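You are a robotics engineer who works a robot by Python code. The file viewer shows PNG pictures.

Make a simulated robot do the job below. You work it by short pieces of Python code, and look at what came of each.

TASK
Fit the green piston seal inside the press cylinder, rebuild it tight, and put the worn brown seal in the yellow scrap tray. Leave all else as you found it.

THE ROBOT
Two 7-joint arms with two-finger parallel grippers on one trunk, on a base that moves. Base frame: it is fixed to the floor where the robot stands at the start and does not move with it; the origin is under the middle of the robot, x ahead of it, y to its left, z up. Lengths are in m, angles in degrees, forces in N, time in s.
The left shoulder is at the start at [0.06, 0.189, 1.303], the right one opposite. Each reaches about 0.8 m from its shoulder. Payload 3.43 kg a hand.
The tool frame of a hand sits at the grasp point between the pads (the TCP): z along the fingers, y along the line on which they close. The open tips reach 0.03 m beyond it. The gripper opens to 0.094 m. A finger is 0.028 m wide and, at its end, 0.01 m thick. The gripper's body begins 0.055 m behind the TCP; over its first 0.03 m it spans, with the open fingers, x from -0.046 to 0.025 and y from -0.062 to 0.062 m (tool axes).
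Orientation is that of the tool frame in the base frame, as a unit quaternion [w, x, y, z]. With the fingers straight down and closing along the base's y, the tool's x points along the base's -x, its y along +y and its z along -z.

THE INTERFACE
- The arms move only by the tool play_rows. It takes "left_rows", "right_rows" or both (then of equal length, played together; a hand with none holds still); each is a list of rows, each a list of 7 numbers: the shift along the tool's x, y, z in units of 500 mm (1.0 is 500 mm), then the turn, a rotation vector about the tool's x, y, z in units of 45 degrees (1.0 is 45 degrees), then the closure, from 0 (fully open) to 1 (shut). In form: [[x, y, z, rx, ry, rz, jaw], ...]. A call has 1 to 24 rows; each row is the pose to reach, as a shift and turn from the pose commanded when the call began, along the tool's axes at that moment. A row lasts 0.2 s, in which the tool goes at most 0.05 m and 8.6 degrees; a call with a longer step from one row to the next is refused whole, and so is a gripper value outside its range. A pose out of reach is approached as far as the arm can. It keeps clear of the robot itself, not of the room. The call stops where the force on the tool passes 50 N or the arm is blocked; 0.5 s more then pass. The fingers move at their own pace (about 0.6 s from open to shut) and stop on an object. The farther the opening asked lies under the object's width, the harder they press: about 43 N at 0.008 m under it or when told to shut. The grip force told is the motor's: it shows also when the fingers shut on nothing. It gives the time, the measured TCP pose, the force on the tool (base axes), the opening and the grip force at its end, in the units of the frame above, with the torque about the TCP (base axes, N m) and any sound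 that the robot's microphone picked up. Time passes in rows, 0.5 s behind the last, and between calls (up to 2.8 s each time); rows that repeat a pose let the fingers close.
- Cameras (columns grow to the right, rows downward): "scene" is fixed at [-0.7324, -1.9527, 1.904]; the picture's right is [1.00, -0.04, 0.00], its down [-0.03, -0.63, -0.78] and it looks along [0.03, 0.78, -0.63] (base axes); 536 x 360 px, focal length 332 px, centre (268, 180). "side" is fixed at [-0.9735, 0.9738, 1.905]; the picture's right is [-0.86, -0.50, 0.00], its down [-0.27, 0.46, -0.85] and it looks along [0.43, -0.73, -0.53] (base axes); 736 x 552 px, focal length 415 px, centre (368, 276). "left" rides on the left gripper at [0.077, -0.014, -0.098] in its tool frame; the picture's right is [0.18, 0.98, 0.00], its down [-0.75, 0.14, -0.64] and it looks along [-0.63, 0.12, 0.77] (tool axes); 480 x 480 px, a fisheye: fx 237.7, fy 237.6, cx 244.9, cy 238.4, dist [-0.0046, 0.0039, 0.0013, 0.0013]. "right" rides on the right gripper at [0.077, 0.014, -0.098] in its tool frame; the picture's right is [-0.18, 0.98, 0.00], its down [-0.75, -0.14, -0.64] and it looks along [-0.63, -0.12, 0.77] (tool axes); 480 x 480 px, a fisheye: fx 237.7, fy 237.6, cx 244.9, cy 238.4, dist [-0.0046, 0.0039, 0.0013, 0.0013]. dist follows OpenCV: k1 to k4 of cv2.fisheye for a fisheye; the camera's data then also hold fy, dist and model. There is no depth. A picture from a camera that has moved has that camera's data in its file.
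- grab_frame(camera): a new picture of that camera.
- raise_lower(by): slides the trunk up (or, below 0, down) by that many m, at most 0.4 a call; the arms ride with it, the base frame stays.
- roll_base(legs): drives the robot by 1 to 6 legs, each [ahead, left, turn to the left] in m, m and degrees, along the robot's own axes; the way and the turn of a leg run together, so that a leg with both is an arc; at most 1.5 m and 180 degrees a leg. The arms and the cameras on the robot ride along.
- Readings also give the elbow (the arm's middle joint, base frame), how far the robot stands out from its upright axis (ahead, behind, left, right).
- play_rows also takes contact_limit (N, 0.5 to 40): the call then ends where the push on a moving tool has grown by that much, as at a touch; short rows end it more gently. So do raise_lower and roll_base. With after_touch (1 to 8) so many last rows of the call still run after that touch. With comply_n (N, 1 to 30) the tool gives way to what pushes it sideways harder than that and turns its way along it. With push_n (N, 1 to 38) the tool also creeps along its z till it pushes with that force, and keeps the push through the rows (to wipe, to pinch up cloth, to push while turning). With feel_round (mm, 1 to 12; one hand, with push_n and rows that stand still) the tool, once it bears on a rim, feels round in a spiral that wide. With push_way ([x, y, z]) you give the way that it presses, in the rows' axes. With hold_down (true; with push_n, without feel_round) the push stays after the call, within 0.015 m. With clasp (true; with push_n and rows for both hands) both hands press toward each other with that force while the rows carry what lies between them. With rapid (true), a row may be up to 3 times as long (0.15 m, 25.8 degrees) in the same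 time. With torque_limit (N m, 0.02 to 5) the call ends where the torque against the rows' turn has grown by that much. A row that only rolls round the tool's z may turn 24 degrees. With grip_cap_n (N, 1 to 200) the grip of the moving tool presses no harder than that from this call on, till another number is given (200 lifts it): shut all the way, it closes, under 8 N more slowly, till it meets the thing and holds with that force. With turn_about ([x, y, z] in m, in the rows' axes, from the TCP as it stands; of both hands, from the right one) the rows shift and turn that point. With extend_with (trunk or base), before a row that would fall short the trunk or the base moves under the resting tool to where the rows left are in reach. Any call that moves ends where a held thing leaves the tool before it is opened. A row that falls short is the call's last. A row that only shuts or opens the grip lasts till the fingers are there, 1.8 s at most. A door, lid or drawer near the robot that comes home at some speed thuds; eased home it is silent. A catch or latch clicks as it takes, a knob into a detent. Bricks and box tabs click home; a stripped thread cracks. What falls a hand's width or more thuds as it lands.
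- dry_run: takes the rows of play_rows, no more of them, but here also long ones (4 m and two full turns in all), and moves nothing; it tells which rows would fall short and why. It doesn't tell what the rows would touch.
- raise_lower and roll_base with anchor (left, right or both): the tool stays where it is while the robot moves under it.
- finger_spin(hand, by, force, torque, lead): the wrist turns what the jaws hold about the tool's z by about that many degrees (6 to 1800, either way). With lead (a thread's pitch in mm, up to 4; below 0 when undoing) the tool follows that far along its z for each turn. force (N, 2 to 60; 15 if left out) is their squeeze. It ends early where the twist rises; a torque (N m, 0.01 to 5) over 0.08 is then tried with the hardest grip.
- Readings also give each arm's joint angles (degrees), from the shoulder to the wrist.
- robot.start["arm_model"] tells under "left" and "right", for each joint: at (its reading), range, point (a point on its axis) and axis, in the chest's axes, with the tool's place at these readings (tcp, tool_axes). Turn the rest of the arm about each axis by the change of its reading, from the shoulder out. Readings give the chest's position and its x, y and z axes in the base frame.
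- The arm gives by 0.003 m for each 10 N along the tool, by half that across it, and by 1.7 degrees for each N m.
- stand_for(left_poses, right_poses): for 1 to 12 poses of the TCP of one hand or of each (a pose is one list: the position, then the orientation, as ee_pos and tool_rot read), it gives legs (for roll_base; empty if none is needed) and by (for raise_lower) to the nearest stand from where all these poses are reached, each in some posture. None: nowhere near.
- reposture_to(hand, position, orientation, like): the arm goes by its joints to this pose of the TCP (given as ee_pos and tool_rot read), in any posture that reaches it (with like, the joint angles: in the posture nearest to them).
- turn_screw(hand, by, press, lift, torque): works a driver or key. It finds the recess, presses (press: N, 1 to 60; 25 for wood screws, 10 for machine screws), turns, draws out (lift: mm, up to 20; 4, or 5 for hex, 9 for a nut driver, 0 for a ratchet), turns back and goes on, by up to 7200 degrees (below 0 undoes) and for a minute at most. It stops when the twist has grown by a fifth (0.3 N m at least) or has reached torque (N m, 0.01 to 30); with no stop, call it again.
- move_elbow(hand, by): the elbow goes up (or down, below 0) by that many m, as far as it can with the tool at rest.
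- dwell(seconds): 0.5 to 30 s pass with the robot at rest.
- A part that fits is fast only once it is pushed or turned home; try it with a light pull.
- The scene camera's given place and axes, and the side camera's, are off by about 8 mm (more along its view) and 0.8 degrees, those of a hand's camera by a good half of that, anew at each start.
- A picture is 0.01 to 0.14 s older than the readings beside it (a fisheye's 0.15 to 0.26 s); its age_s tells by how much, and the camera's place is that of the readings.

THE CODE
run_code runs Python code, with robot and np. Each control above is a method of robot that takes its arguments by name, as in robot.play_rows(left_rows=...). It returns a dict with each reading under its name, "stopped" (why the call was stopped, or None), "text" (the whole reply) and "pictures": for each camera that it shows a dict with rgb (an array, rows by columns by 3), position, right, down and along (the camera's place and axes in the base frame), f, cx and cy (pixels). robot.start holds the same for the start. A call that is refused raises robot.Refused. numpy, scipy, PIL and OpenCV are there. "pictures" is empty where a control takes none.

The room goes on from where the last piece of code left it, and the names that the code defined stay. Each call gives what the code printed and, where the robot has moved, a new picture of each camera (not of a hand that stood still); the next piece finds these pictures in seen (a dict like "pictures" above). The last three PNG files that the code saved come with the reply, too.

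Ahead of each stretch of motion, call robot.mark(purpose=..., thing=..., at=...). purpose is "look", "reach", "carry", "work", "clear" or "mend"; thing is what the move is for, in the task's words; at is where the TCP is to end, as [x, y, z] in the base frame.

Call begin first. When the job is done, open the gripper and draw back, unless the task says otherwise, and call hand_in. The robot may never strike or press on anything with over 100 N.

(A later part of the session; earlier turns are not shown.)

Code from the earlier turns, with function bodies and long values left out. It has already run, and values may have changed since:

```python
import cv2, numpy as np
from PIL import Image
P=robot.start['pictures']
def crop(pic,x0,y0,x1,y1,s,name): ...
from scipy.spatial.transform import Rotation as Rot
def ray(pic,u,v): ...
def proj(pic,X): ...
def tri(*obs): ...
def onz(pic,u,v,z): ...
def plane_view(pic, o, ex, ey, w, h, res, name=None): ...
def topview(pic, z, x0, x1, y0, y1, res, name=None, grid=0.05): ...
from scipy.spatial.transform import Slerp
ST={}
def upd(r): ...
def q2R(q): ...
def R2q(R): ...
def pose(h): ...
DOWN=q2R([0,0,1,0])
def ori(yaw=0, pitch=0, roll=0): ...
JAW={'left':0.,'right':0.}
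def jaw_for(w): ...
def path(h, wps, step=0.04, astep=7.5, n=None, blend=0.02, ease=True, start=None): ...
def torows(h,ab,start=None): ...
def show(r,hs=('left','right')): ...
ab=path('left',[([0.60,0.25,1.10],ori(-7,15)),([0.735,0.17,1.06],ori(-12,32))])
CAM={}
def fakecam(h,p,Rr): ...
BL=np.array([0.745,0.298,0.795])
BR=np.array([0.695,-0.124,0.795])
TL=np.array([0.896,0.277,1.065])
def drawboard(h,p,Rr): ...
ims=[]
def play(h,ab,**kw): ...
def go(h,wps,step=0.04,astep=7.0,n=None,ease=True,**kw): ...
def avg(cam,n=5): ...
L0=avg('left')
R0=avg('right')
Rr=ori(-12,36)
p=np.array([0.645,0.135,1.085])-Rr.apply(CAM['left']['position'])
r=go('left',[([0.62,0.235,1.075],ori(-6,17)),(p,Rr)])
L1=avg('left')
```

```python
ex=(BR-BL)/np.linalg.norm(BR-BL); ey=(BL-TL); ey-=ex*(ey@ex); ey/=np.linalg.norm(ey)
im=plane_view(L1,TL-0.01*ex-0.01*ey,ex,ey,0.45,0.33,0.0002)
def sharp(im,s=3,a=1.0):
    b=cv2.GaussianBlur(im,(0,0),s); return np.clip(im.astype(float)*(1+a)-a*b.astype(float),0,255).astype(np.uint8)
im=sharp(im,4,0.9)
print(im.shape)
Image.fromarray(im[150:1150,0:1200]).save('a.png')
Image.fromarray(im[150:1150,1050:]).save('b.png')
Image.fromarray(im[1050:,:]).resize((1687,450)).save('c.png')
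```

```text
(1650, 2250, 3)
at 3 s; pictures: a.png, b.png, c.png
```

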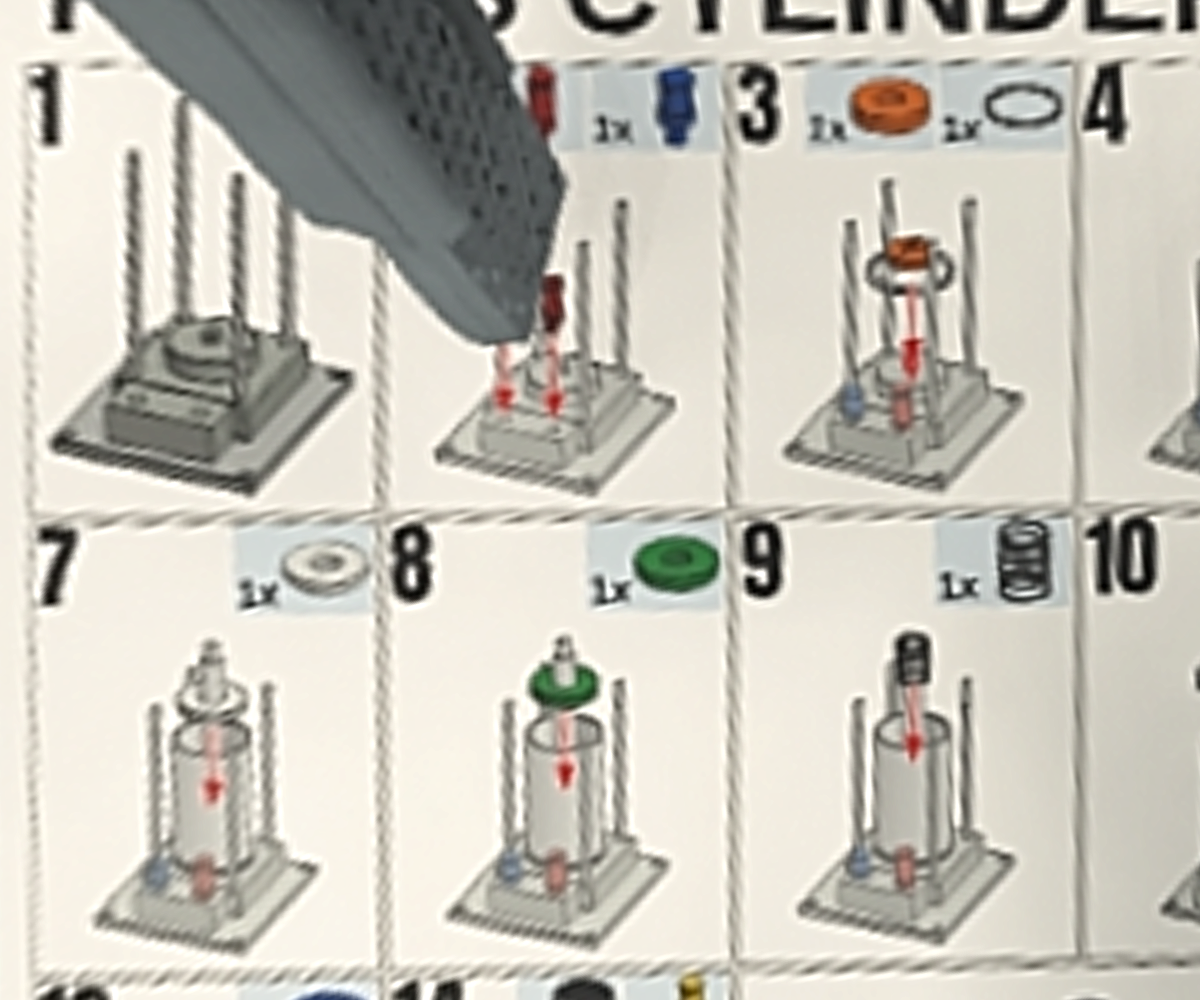

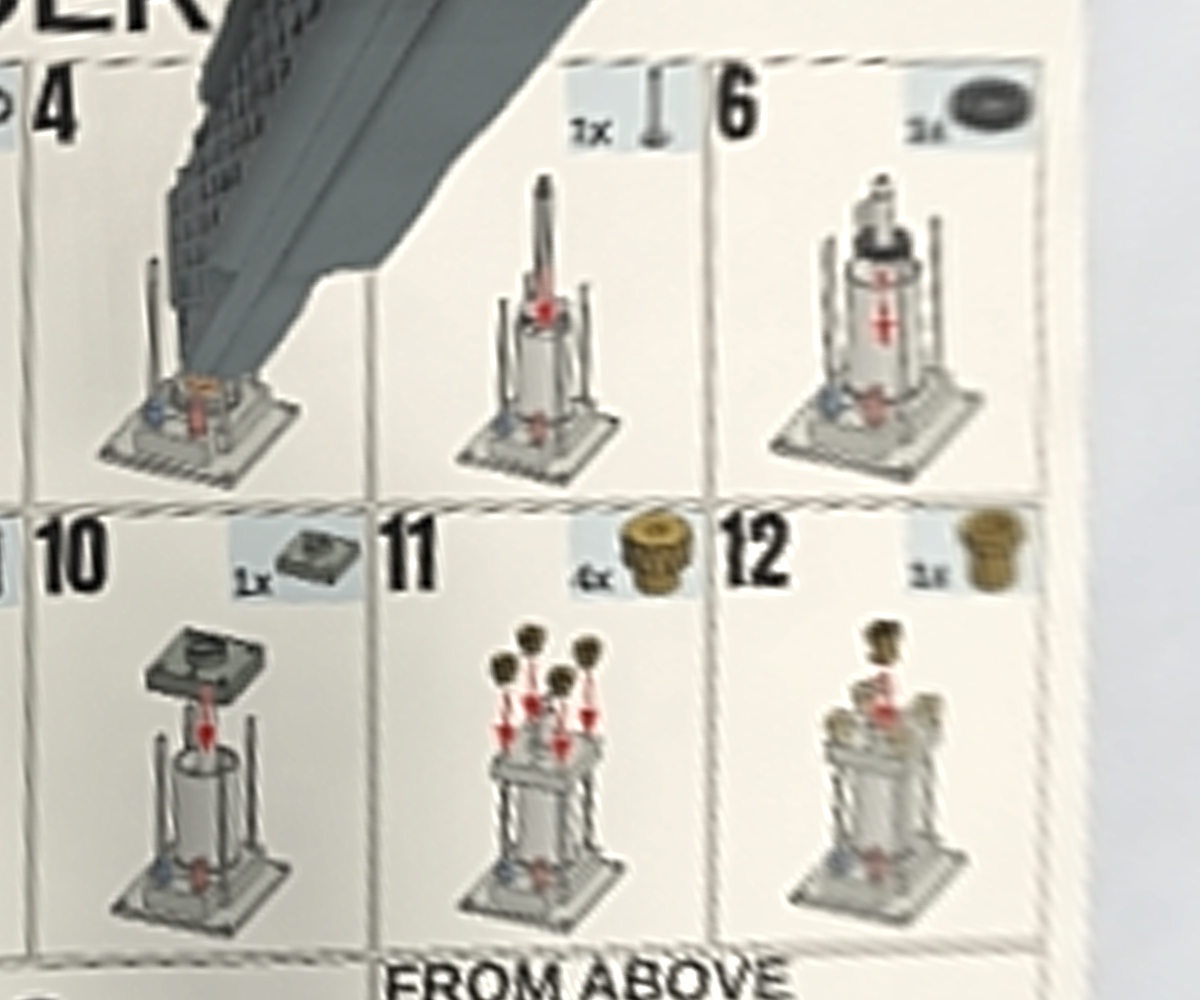

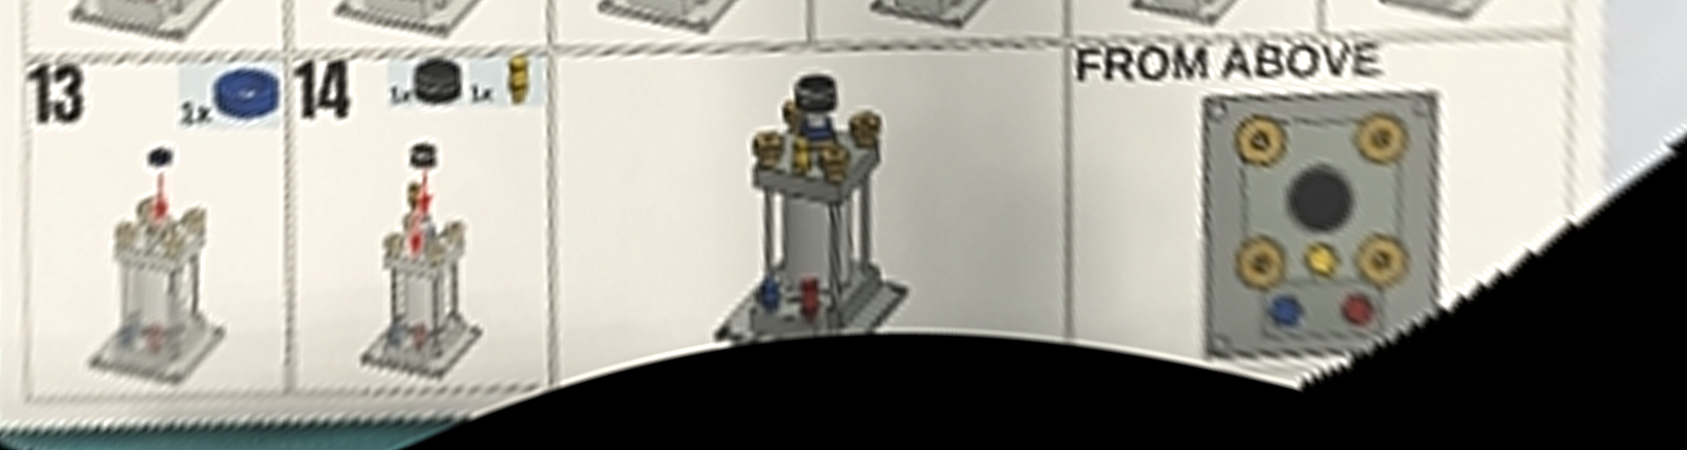

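```python
V={}  # views: name -> (hand,pic,p,R)
V['L0']=('left',L0,np.array(robot.start['left_ee_pos']),q2R(robot.start['left_tool_rot']))
V['R0']=('right',R0,np.array(robot.start['right_ee_pos']),q2R(robot.start['right_tool_rot']))
V['L1']=('left',L1,*pose('left'))
def snap(name,h='left',n=5):
    pic=avg(h,n); V[name]=(h,pic,*pose(h)); return pic
robot.mark(purpose='reach',thing='black knob of the press cylinder',at=[0.59,0.076,1.03])
r=go('left',[([0.68,0.105,1.08],ori(-9,18)),([0.585,0.078,1.075],ori(-7,0))])
L2=snap('L2')
crop(L2,130,60,360,290,5,'a.png')
```

```text
left pos [0.5848 0.0778 1.0748] z [ 0.006 -0.    -1.   ] y [0.12  0.993 0.   ] F [-0.4, 0.2, 0.0] T [0.02, -0.01, 0.0] w 0.0942 ff 0.0 q [-12.0, 58.4, 8.9, 59.5, 0.0, 52.6, 5.0]
t 5.1 stopped None |
at 5 s; pictures: scene, left, side, a.png
```

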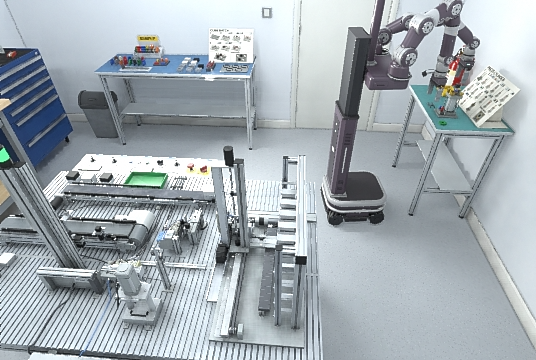

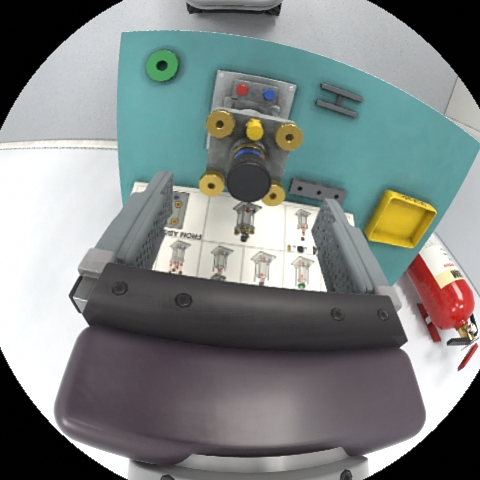

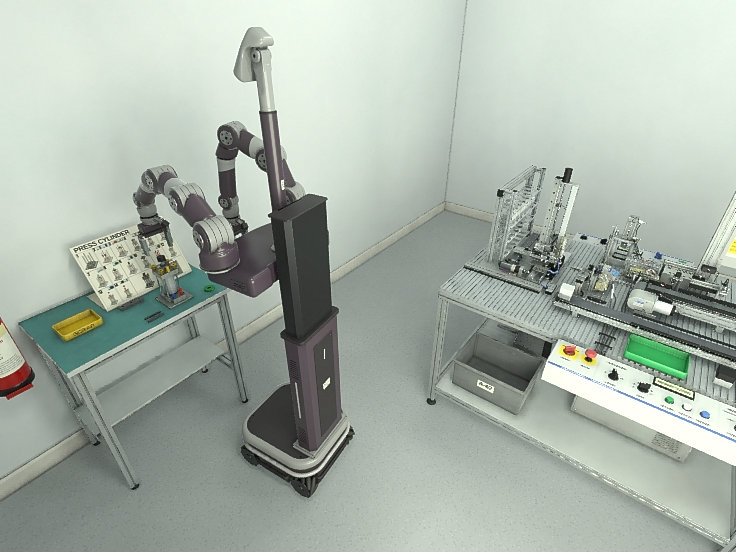

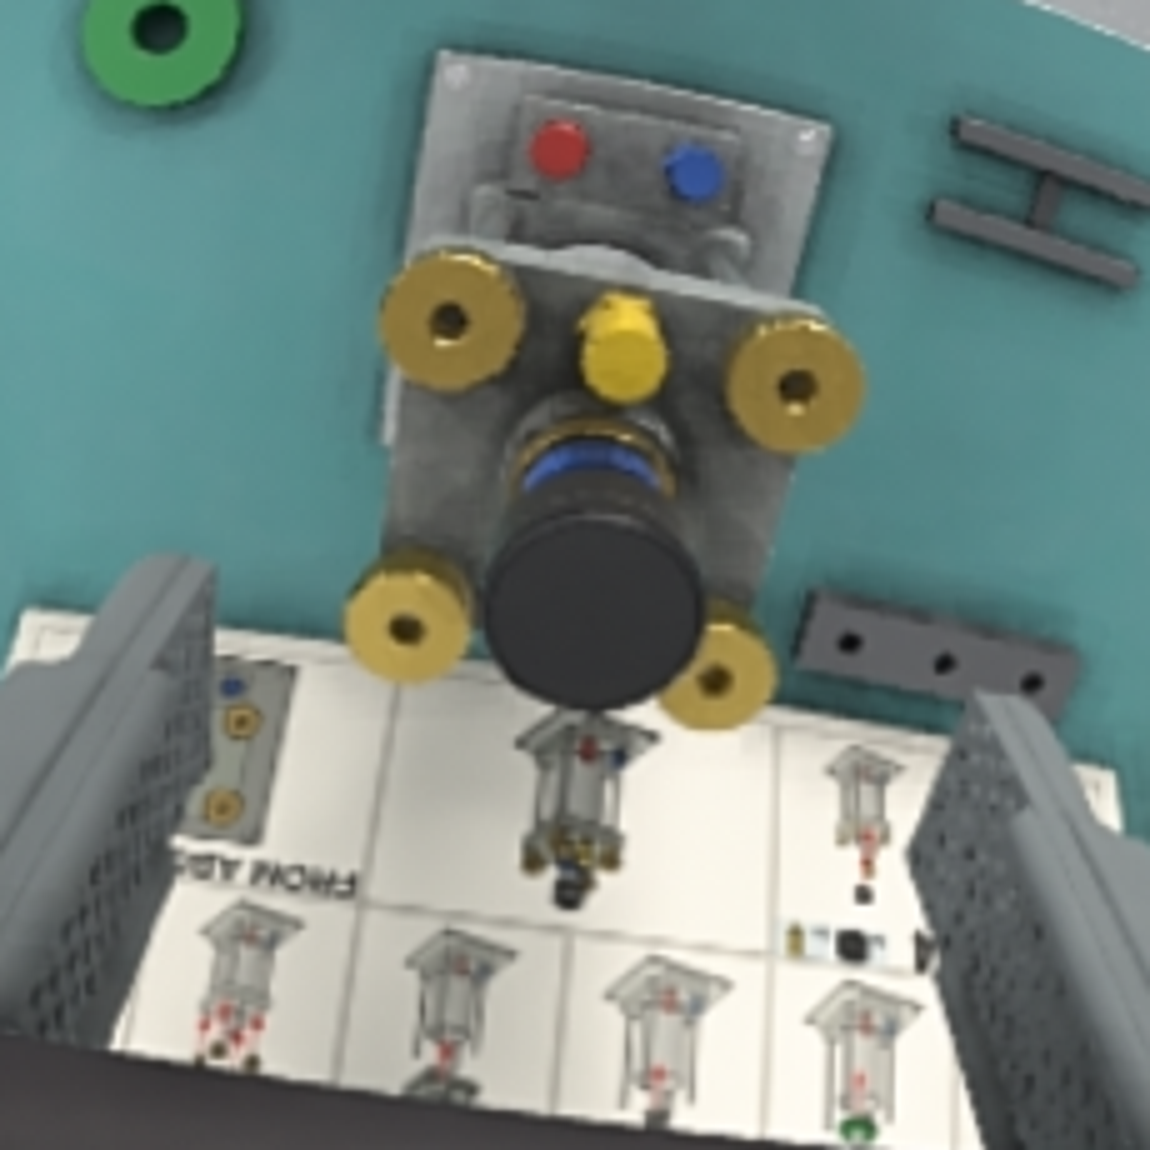

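```python
p,Rr=pose('left')
for y in(-0.0471,0.0471):
    for x in (0.014,0.01,-0.01,-0.014):
        print(x,y,proj(L2,p+Rr.apply([x,y,0.03])))
def cropg(pic,x0,y0,x1,y1,s,name=None,pts=None,g=10):
    im=np.array(Image.fromarray(pic['rgb']).crop((x0,y0,x1,y1)).resize((int((x1-x0)*s),int((y1-y0)*s)),Image.BICUBIC))
    if g:
        for u in range(int(np.ceil(x0/g)*g),x1,g):
            c=int((u-x0+0.5)*s);cv2.line(im,(c,0),(c,8),(255,0,0),1);cv2.putText(im,str(u),(c-12,20),0,0.4,(255,0,0),1)
        for v in range(int(np.ceil(y0/g)*g),y1,g):
            c=int((v-y0+0.5)*s);cv2.line(im,(0,c),(8,c),(255,0,0),1);cv2.putText(im,str(v),(10,c+4),0,0.4,(255,0,0),1)
    if pts is not None:
        for u,v in np.reshape(pts,(-1,2)):
            cv2.circle(im,(int((u-x0+0.5)*s*16),int((v-y0+0.5)*s*16)),20,(255,0,255),-1,cv2.LINE_AA,4)
    if name: Image.fromarray(im).save(name)
    return im
a=cropg(L0,135,160,195,270,9);b=cropg(L0,300,180,360,290,9)
Image.fromarray(np.hstack([a,b])).save('a.png')
cropg(L0,15,115,145,275,7,'b.png')
```

```text
0.014 -0.0471 [171.74625223 172.51305022]
0.01 -0.0471 [171.58116365 178.39307739]
-0.01 -0.0471 [171.2102975  205.66859403]
-0.014 -0.0471 [171.21237438 210.69780074]
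0.014 0.0471 [321.29249239 196.94121168]
0.01 0.0471 [319.2144591  202.12413703]
-0.01 0.0471 [309.25136625 226.24883927]
-0.014 0.0471 [307.35450082 230.71450533]
at 5 s; pictures: a.png, b.png
```

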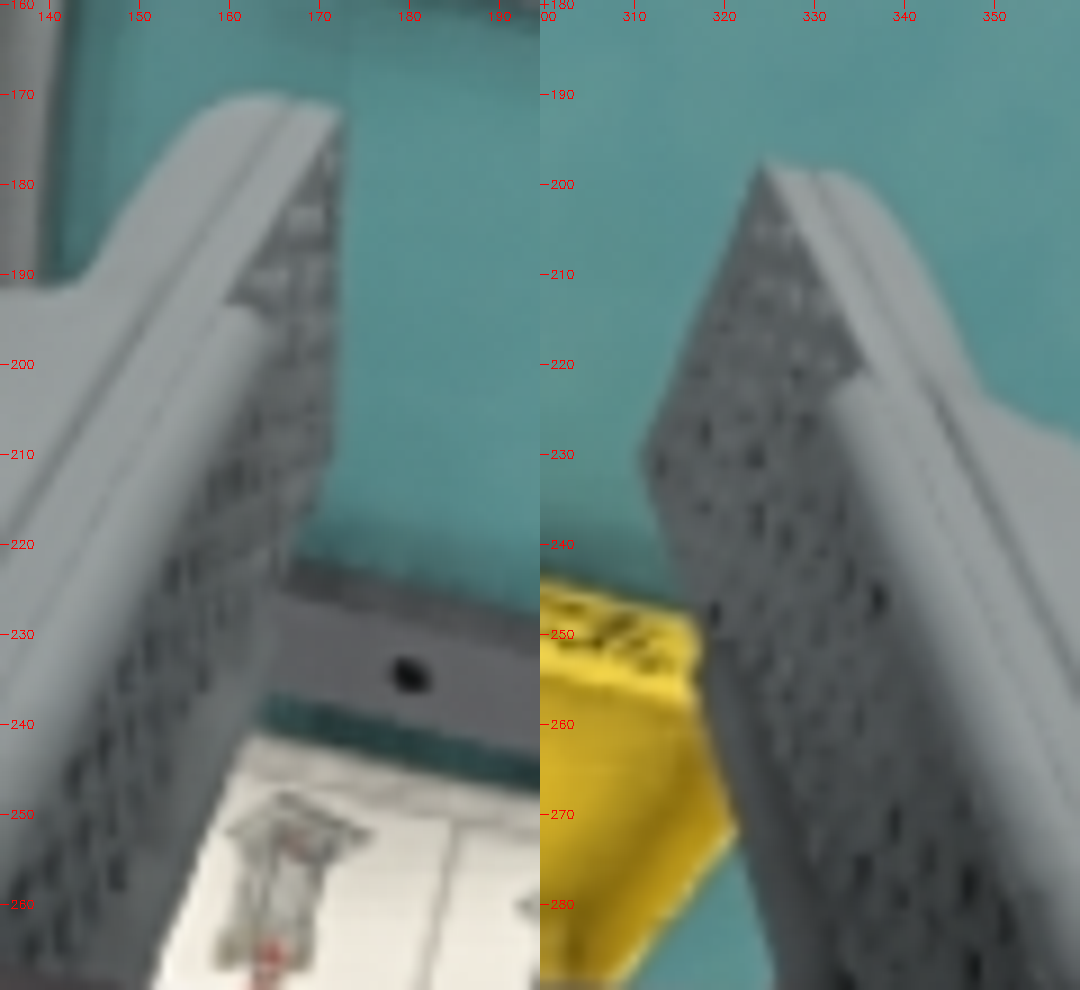

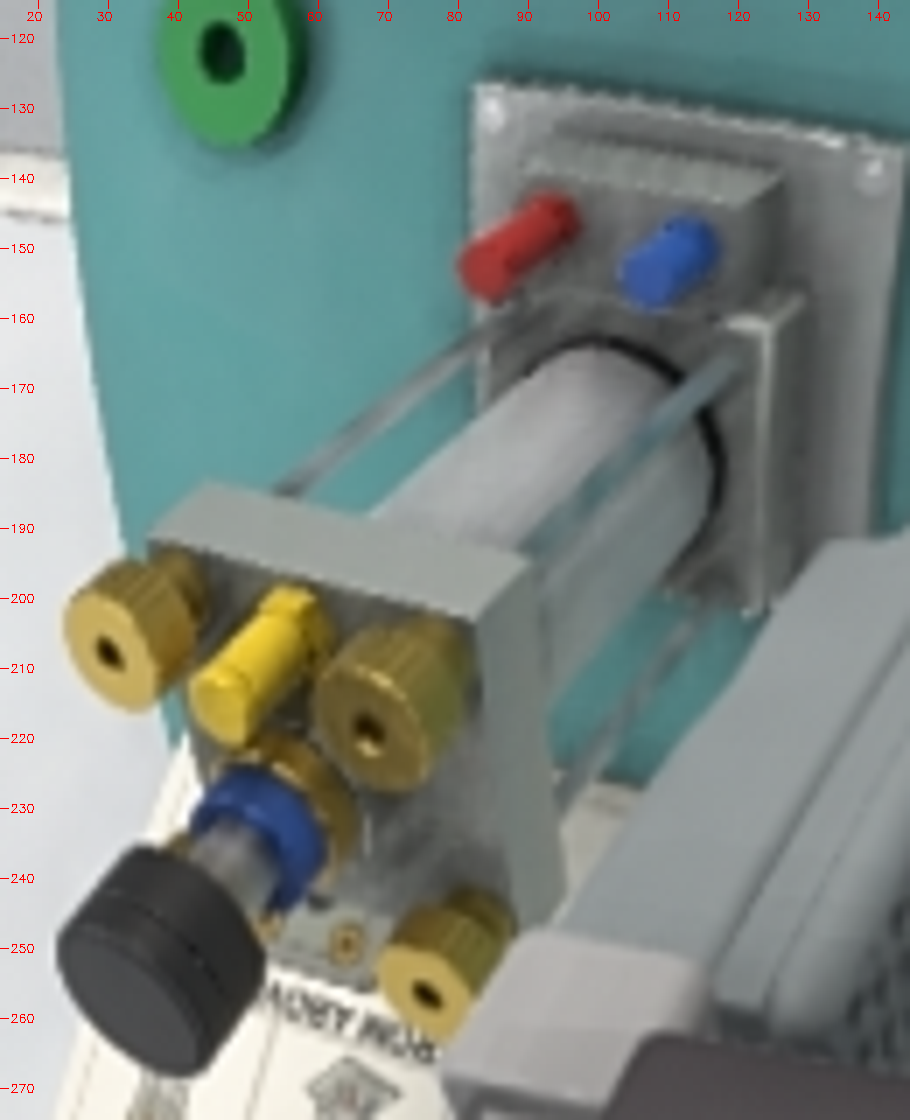

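```python
from scipy.optimize import least_squares
DEL={'left':np.zeros(6),'right':np.zeros(6)}
def corr(pic,h,d=None):
    d=DEL[h] if d is None else d
    M=np.stack([pic['right'],pic['down'],pic['along']],1); U,_,Wt=np.linalg.svd(M);M=U@Wt
    q=dict(pic); q['position']=np.array(pic['position'])+M@d[:3]
    M2=M@Rot.from_rotvec(d[3:6]).as_matrix()
    q['right'],q['down'],q['along']=M2[:,0],M2[:,1],M2[:,2]
    return q
def cam(n): return corr(V[n][1],V[n][0])
c2=lambda X,Y:(130+X/5-0.5,60+Y/5-0.5)
c0=lambda X,Y:(15+X/7-0.5,115+Y/7-0.5)
OBS={
'nFR':{'L2':c2(449,321),'L0':c0(110,652)},
'nFL':{'L2':c2(797,386),'L0':c0(368,735)},
'nBL':{'L2':c2(715,680),'L0':c0(427,993)},
'yel':{'L2':c2(624,364),'L0':c0(217,712)},
'bR':{'L2':c2(457,74),'L0':c0(494,118)},
'bL':{'L2':c2(807,135),'L0':c0(873,176)},
'red':{'L2':c2(559,150),'L0':c0(483,276)},
'blue':{'L2':c2(695,176),'L0':c0(647,283)},
'seal':{'L2':c2(160,29),'L0':c0(222,53)},
'h2':{'L2':c2(945,663),'L0':(180.0,234.6)},
'h3':{'L2':c2(1032,682),'L0':(198.5,239.0)},
}
# board patches
nb=np.cross(ex,ey)
o=TL-0.01*ex-0.01*ey
rect={n:plane_view(cam(n),o,ex,ey,0.45,0.33,0.0005) for n in('L0','L1','L2')}
Image.fromarray(np.vstack([np.hstack([rect['L0'],rect['L2']]),np.hstack([rect['L1'],rect['L1']*0])])).save('a.png')
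for k,ob in OBS.items(): print(k,tri(*[(cam(n),*uv) for n,uv in ob.items()]))
```

```text
nFR (array([0.55272526, 0.05454347, 0.971169  ]), [0.0006, 0.0006])
nFL (array([0.56005433, 0.11436056, 0.97283031]), [0.001, 0.001])
nBL (array([0.61951278, 0.10671377, 0.97232012]), [0.0, 0.0])
yel (array([0.5576232 , 0.08411435, 0.9762672 ]), [0.0006, 0.0006])
bR (array([0.51336019, 0.03986863, 0.80866371]), [0.0017, 0.0017])
bL (array([0.52393733, 0.14096383, 0.81057108]), [0.0017, 0.0017])
red (array([0.53148426, 0.07055891, 0.86089108]), [0.0015, 0.0015])
blue (array([0.53633543, 0.10553273, 0.85041445]), [0.0011, 0.0011])
seal (array([ 0.4948168 , -0.04850393,  0.80780901]), [0.0009, 0.0009])
h2 (array([0.69373513, 0.21382369, 0.81641317]), [0.0004, 0.0004])
h3 (array([0.69736711, 0.24855317, 0.81707016]), [0.0003, 0.0003])
at 5 s; pictures: a.png
```

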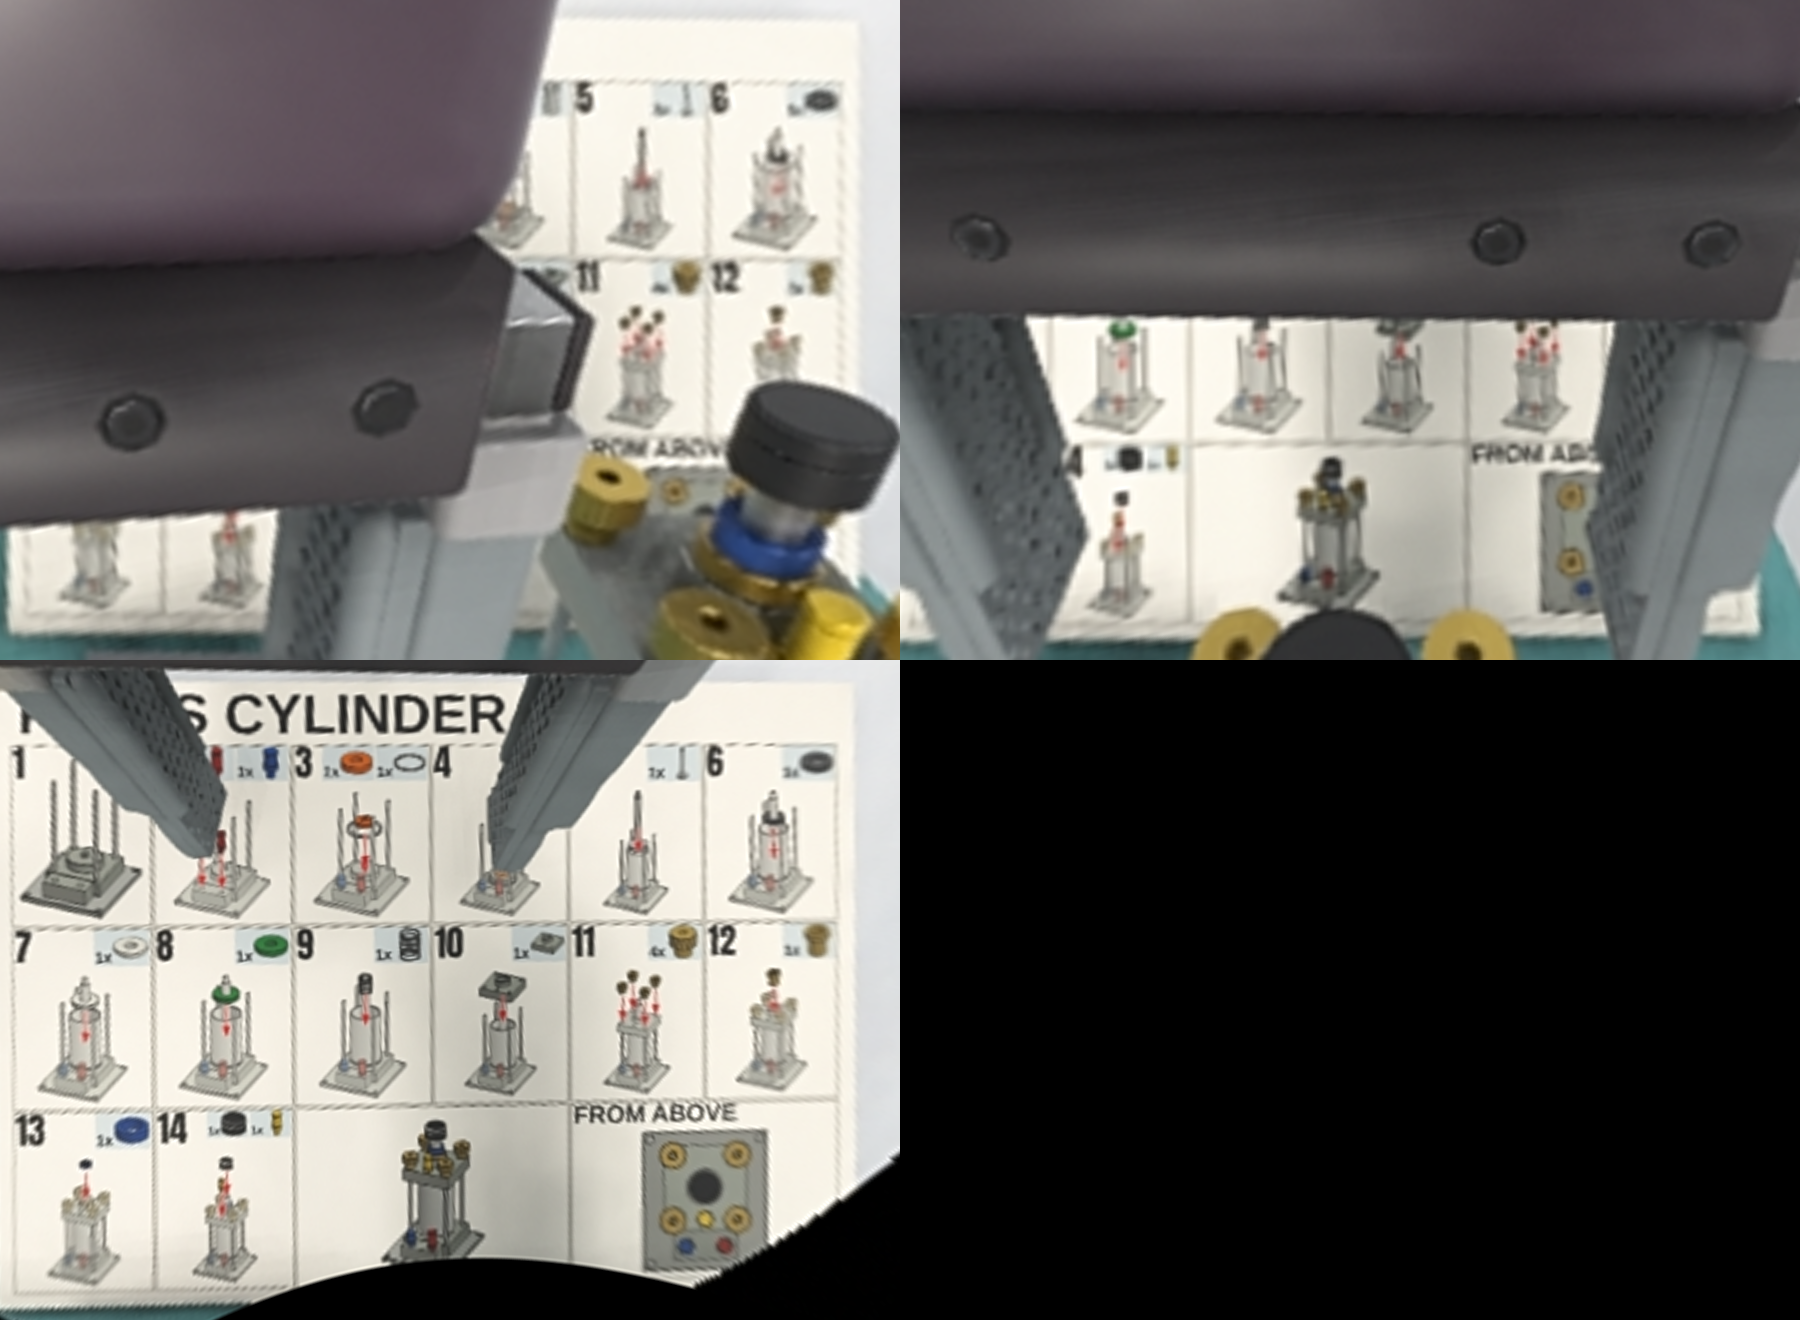

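```python
def gray(im): return cv2.GaussianBlur(cv2.cvtColor(im,cv2.COLOR_RGB2GRAY).astype(np.float32),(0,0),1.6)
G={n:gray(rect[n]) for n in rect}
def match(A,B,c,hw=(30,30),s=14):
    x,y=c;T=A[y-hw[1]:y+hw[1]+1,x-hw[0]:x+hw[0]+1];W=B[y-hw[1]-s:y+hw[1]+s+1,x-hw[0]-s:x+hw[0]+s+1]
    m=cv2.matchTemplate(W,T,cv2.TM_CCOEFF_NORMED);j,i=np.unravel_index(m.argmax(),m.shape)
    if not(0<i<2*s and 0<j<2*s): return None,0
    dx=0.5*(m[j,i-1]-m[j,i+1])/(m[j,i-1]-2*m[j,i]+m[j,i+1]);dy=0.5*(m[j-1,i]-m[j+1,i])/(m[j-1,i]-2*m[j,i]+m[j+1,i])
    return (x+i-s+dx,y+j-s+dy),m.max()
cand=[((637,150),['L0']),((637,220),['L0']),((815,105),['L0']),((715,103),['L0']),((772,165),['L0']),((772,222),['L0']),((683,280),['L0']),((818,278),['L0']),((722,280),['L0']),((640,330),['L0']),((637,400),['L0','L2']),
((85,580),['L0']),((226,580),['L0','L2']),((226,405),['L2']),((362,405),['L2']),((500,405),['L2']),((435,495),['L2']),((435,565),['L2']),((245,462),['L2']),((620,455),['L2']),((226,360),['L2']),((362,360),['L2'])]
for c,ns in cand:
    X=lambda c:o+c[0]*0.0005*ex+c[1]*0.0005*ey
    ob={'L1':tuple(proj(cam('L1'),X(c)))}
    for n in ns:
        m,sc=match(G['L1'],G[n],c,(24,22))
        print(c,n,None if m is None else np.round(np.subtract(m,c),1),round(float(sc),2))
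        if sc>0.8: ob[n]=tuple(proj(cam(n),X(m)))
    if len(ob)>1: OBS['b%d_%d'%c]=ob
FING={'left':[((0.014,-0.0471,0.03),(172.7,171.8)),((-0.014,-0.0471,0.03),(171.5,210.0)),((0.014,0.0471,0.03),(324.2,197.5)),((-0.014,0.0471,0.03),(310.5,230.5))]}
PT={}
def BA(hands=('left',),fw=1.0,sp=0.0003,sr=0.0008,verbose=True):
    keys=[k for k in OBS if len([n for n in OBS[k] if V[n][0] in hands])>1]
    vs=sorted({n for k in keys for n in OBS[k] if V[n][0] in hands})
    X0=[tri(*[(cam(n),*uv) for n,uv in OBS[k].items() if n in vs])[0] for k in keys]
    nh=len(hands)
    x0=np.r_[np.concatenate([DEL[h] for h in hands]),np.zeros(6*len(vs)),np.ravel(X0)]
    def f(x):
        D={h:x[6*i:6*i+6] for i,h in enumerate(hands)};E=x[6*nh:6*nh+6*len(vs)].reshape(-1,6);X=x[6*nh+6*len(vs):].reshape(-1,3)
        res=[]
        for i,n in enumerate(vs):
            c=corr(V[n][1],V[n][0],D[V[n][0]]+E[i]); idx=[j for j,k in enumerate(keys) if n in OBS[k]]
            res.append(((proj(c,X[idx])-np.array([OBS[keys[j]][n] for j in idx]))/0.35).ravel())
        for h in hands:
            res.append(D[h]/np.r_[[0.003]*3,[0.006]*3])
            if fw and h in FING:
                n=h[0].upper()+'0';c=corr(V[n][1],h,D[h])
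                for t,uv in FING[h]: res.append(fw*(proj(c,V[n][2]+V[n][3].apply(t))-uv)/1.0)
        res.append((E/np.r_[[sp]*3,[sr]*3]).ravel())
        return np.concatenate(res)
    s=least_squares(f,x0,x_scale=0.001,loss='soft_l1')
    cov=np.linalg.inv(s.jac.T@s.jac)
    for i,h in enumerate(hands):
        DEL[h]=s.x[6*i:6*i+6]; print(h,np.round(DEL[h][:3]*1000,2),np.round(np.degrees(DEL[h][3:]),2),'sd',np.round(np.sqrt(np.diag(cov))[6*i:6*i+6]*1000,2))
    X=s.x[6*nh+6*len(vs):].reshape(-1,3)
    for k,x in zip(keys,X): PT[k]=x
    print('rms',np.sqrt(np.mean(s.fun**2)))
    if verbose:
        for k in keys:
            if not k[1].isdigit() or k[0]!='b': print(k,np.round(PT[k],4))
    return s
s=BA(fw=0,verbose=False); s=BA()
```

```text
(637, 150) L0 [ 4.3 -3.1] 0.99
(637, 220) L0 [ 3.9 -3.9] 0.95
(815, 105) L0 [ 4.6 -1.8] 0.99
(715, 103) L0 [ 4.8 -2.5] 0.97
(772, 165) L0 [ 4.1 -2.4] 0.94
(772, 222) L0 [ 4.  -2.4] 0.95
(683, 280) L0 [ 3.4 -3.8] 0.98
(818, 278) L0 [ 4.  -1.9] 0.99
(722, 280) L0 [ 3.4 -3.3] 0.95
(640, 330) L0 [ 3.2 -4.2] 0.96
(637, 400) L0 [ 2.9 -4.9] 0.94
(637, 400) L2 [-1.7 -0.4] 0.95
(85, 580) L0 None 0.0
(226, 580) L0 [  6.4 -13.3] 0.95
(226, 580) L2 [-5.1 -5.2] 0.95
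(226, 405) L2 [-3.6 -5.3] 0.94
(362, 405) L2 [-3.2 -3.9] 0.93
(500, 405) L2 [-2.8 -2.3] 0.95
(435, 495) L2 [-4.1 -2.1] 0.98
(435, 565) L2 [-4.4 -1.9] 0.93
(245, 462) L2 [-4.  -4.7] 0.99
(620, 455) L2 [-2.1 -0.1] 0.93
(226, 360) L2 [-3.7 -4.6] 0.93
(362, 360) L2 [-3.3 -3.8] 0.91
left [2.73 6.03 3.87] [-0.04 -0.41 -0.09] sd [4.26 2.06 1.96 5.1  2.94 2.73]
rms 0.4836867666887007
left [0.03 0.55 2.44] [ 0.35 -0.28 -0.13] sd [0.6  0.78 0.99 4.47 2.76 2.72]
rms 0.6261163646206791
nFR [0.5546 0.0533 0.9694]
nFL [0.5621 0.113  0.9703]
nBL [0.6217 0.1054 0.9699]
yel [0.5596 0.0828 0.9742]
bR [0.5145 0.0373 0.8057]
bL [0.5254 0.1388 0.8063]
red [0.5329 0.0684 0.858 ]
blue [0.5379 0.1035 0.8472]
seal [ 0.4958 -0.051   0.8059]
h2 [0.6965 0.212  0.8111]
h3 [0.7003 0.247  0.8113]
at 5 s; pictures: none, as the robot has not moved
```

```python
def circ(c,r,n=60,ax=None):
    t=np.linspace(0,2*np.pi,n); q=np.stack([np.cos(t),np.sin(t),0*t],1)*r
    if ax is not None: q=ax.apply(q)
    return np.array(c)+q
def overlay(pic,box,s,curves,name=None,g=10):
    x0,y0,x1,y1=box; im=cropg(pic,x0,y0,x1,y1,s,g=g)
    for cv_ in curves:
        uv=(proj(pic,cv_)-[x0,y0]+0.5)*s
        if len(uv)>5:
            for u,v in uv: cv2.circle(im,(int(u*16),int(v*16)),14,(255,0,255),-1,cv2.LINE_AA,4)
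        else: cv2.polylines(im,[(uv*16).astype(np.int32)],False,(255,0,255),1,cv2.LINE_AA,4)
    if name: Image.fromarray(im).save(name)
    return im
def fitcirc(obs,c0,r0,fix={}):
    # obs: list of (pic,[(u,v)...]) points on a level circle
    names=['x','y','z','r'];x0=dict(zip(names,[*c0,r0]));x0.update(fix);fr=[n for n in names if n not in fix]
    def f(x):
        d=dict(x0);d.update(zip(fr,x));res=[]
        for pic,pts in obs:
            cc=proj(pic,circ([d['x'],d['y'],d['z']],d['r'],721))
            ctr=cc.mean(0)
            for q in pts:
                i=np.argmin(np.linalg.norm(cc[:-1]-q,axis=1));t=cc[i+1]-cc[i];nn=np.array([t[1],-t[0]]);nn/=np.linalg.norm(nn)
                res.append((q-cc[i])@nn)
        return res
    s=least_squares(f,[x0[n] for n in fr],x_scale=0.001,diff_step=None);d=dict(x0);d.update(zip(fr,s.x))
    return np.array([d[n] for n in names]),float(np.sqrt(np.mean(np.square(s.fun))))
k,e=fitcirc([(cam('L2'),[c2(485,610),c2(590,711),c2(703,615),c2(595,515),c2(520,538),c2(515,680),c2(672,680)]),(cam('L0'),[c0(58,950),c0(80,1005),c0(130,1058),c0(180,1077),c0(200,1040),c0(170,975),c0(110,928)])],[0.588,0.079,1.008],0.015);print(k,e)
CY=(PT['nFR']+PT['nBL'])[:2]/2; YAW=-7.2
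def loc(a,b,z=0): 
    c,s_=np.cos(np.radians(YAW)),np.sin(np.radians(YAW)); return np.array([CY[0]+a*c-b*s_,CY[1]+a*s_+b*c,z])
def sq(h,z): return np.array([loc(a*h,b*h,z) for a,b in[(1,1),(1,-1),(-1,-1),(-1,1),(1,1)]])
cur=[circ(k[:3],k[3]),circ(k[:3]-[0,0,0.018],k[3]),circ(loc(0,0,0.972),0.012),circ(loc(0,0,0.964),0.015),sq(0.038,0.949),sq(0.038,0.933),circ(PT['yel'],0.007)]+[circ(loc(a,b,0.970),0.012) for a in(-.03,.03) for b in(-.03,.03)]+[circ(loc(0,0,0.833),0.029)]
overlay(cam('L0'),(15,115,145,275),7,cur,'a.png');overlay(cam('L2'),(190,95,315,215),8,cur,'b.png')
```

```text
[0.58653722 0.07944738 1.01376152 0.01615319] 0.37440723049871705
at 5 s; pictures: a.png, b.png
```

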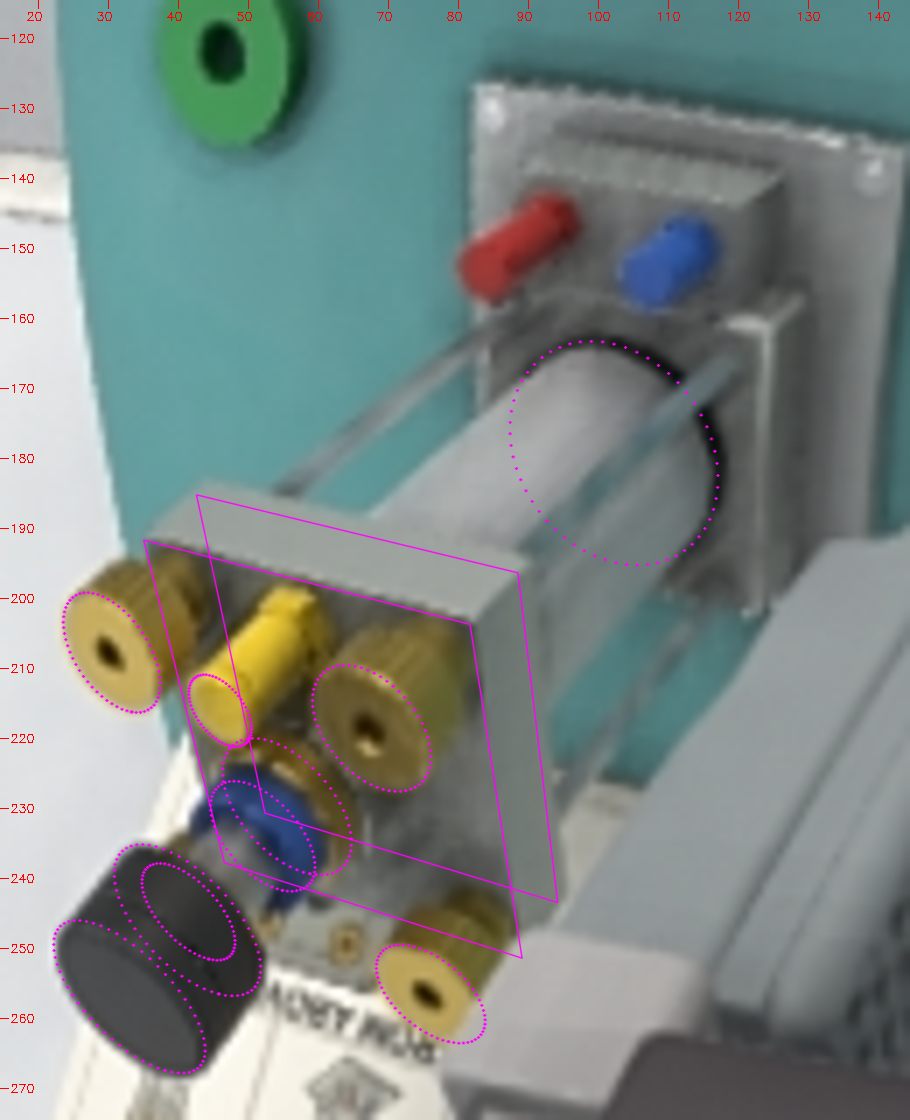

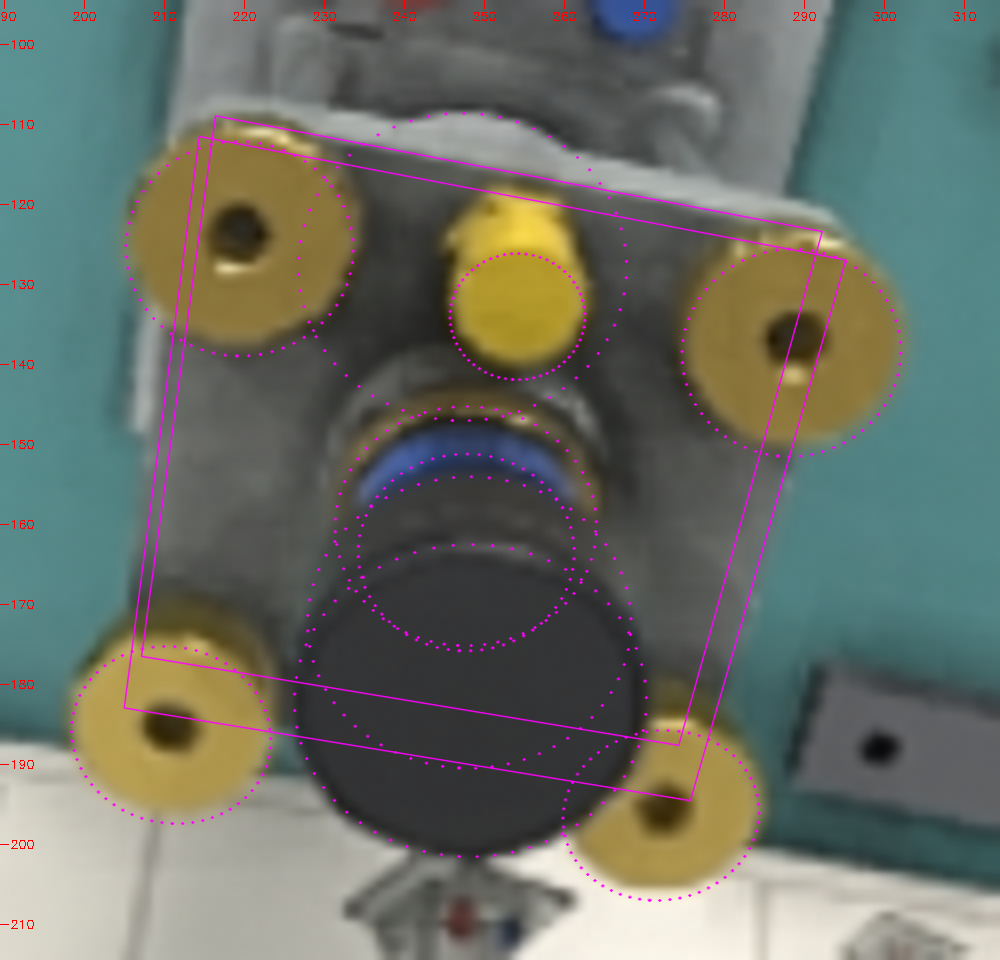

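```python
RD=ori(YAW,0)
robot.mark(purpose='reach',thing='black knob of the press cylinder',at=[0.587,0.0794,1.028])
r=go('left',[([0.587,0.0794,1.055],RD,jaw_for(0.06)),([0.587,0.0794,1.028],RD,jaw_for(0.05))],step=0.015)
L3=snap('L3')
overlay(cam('L3'),(170,110,330,270),6,[circ(k[:3],k[3]),circ(k[:3]-[0,0,0.018],k[3]),sq(0.038,0.949)]+[circ(loc(a,b,0.970),0.012) for a in(-.03,.03) for b in(-.03,.03)],'a.png');
```

```text
left pos [0.588  0.0787 1.0264] z [-0.004  0.    -1.   ] y [ 0.126  0.992 -0.   ] F [-0.1, 0.5, -0.1] T [-0.02, 0.01, -0.01] w 0.05 ff 0.1 q [-11.8, 65.1, 9.2, 55.3, 0.0, 50.4, 4.5]
t 6.9 stopped None |
at 7 s; pictures: scene, left, side, a.png
```

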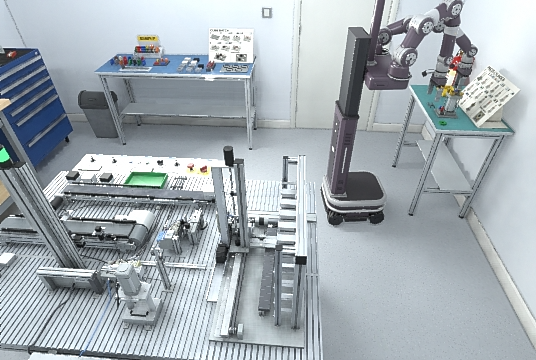

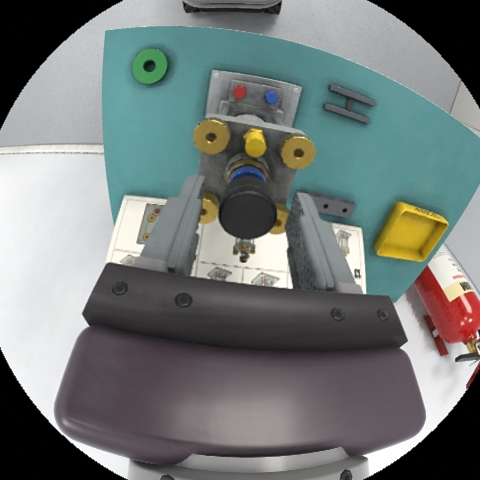

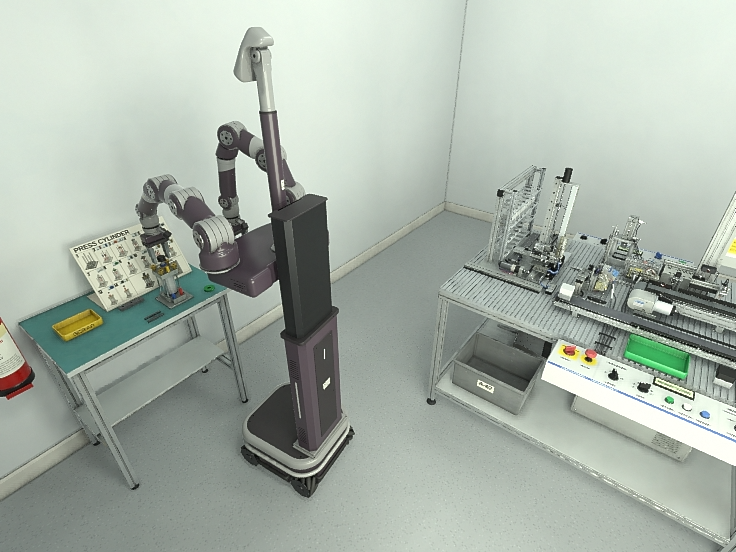

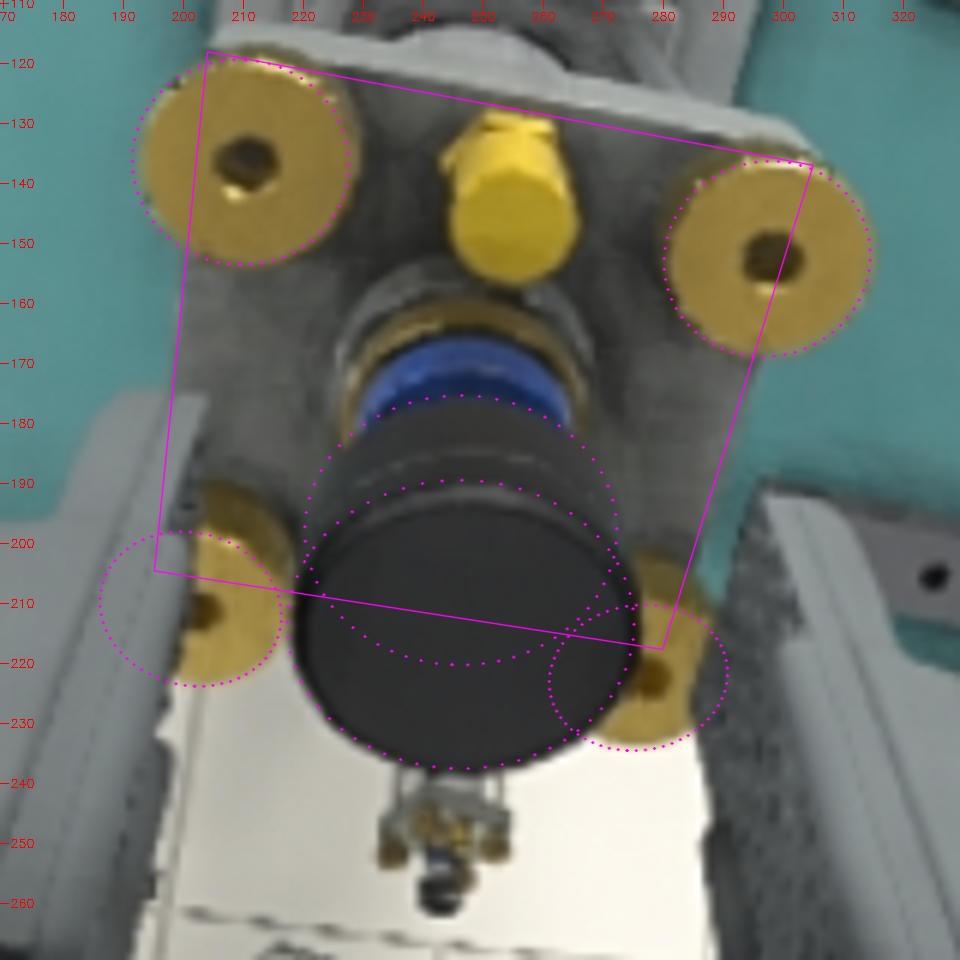

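```python
r=robot.grab_frame(camera='left'); print(r['text']); print(r.keys())
def toolpose(pic,h):
    M=np.stack([pic['right'],pic['down'],pic['along']],1)
    Mc=np.stack([CAM[h]['right'],CAM[h]['down'],CAM[h]['along']],1)
    Rr=Rot.from_matrix(M@np.linalg.inv(Mc)); return np.array(pic['position'])-Rr.apply(CAM[h]['position']),Rr
for n in V:
    p,Rr=toolpose(V[n][1],V[n][0]); print(n,np.round(p,4),np.round(V[n][2],4),np.round((V[n][3].inv()*Rr).as_rotvec(degrees=True),2))
```

```text
taken
dict_keys(['stopped', 'text', 'taken', 'pictures'])
L0 [0.4885 0.2957 1.0445] [0.4885 0.2957 1.0445] [-0.  0.  0.]
R0 [ 0.3289 -0.1203  1.0533] [ 0.3289 -0.1203  1.0533] [0. 0. 0.]
L1 [0.7656 0.1248 1.0498] [0.7635 0.1252 1.0501] [ 0.04  0.09 -0.09]
L2 [0.5847 0.0783 1.0743] [0.5848 0.0778 1.0748] [0.07 0.09 0.2 ]
L3 [0.5883 0.08   1.0268] [0.588  0.0787 1.0264] [0.1  0.01 0.02]
at 7 s; pictures: none, as the robot has not moved
```

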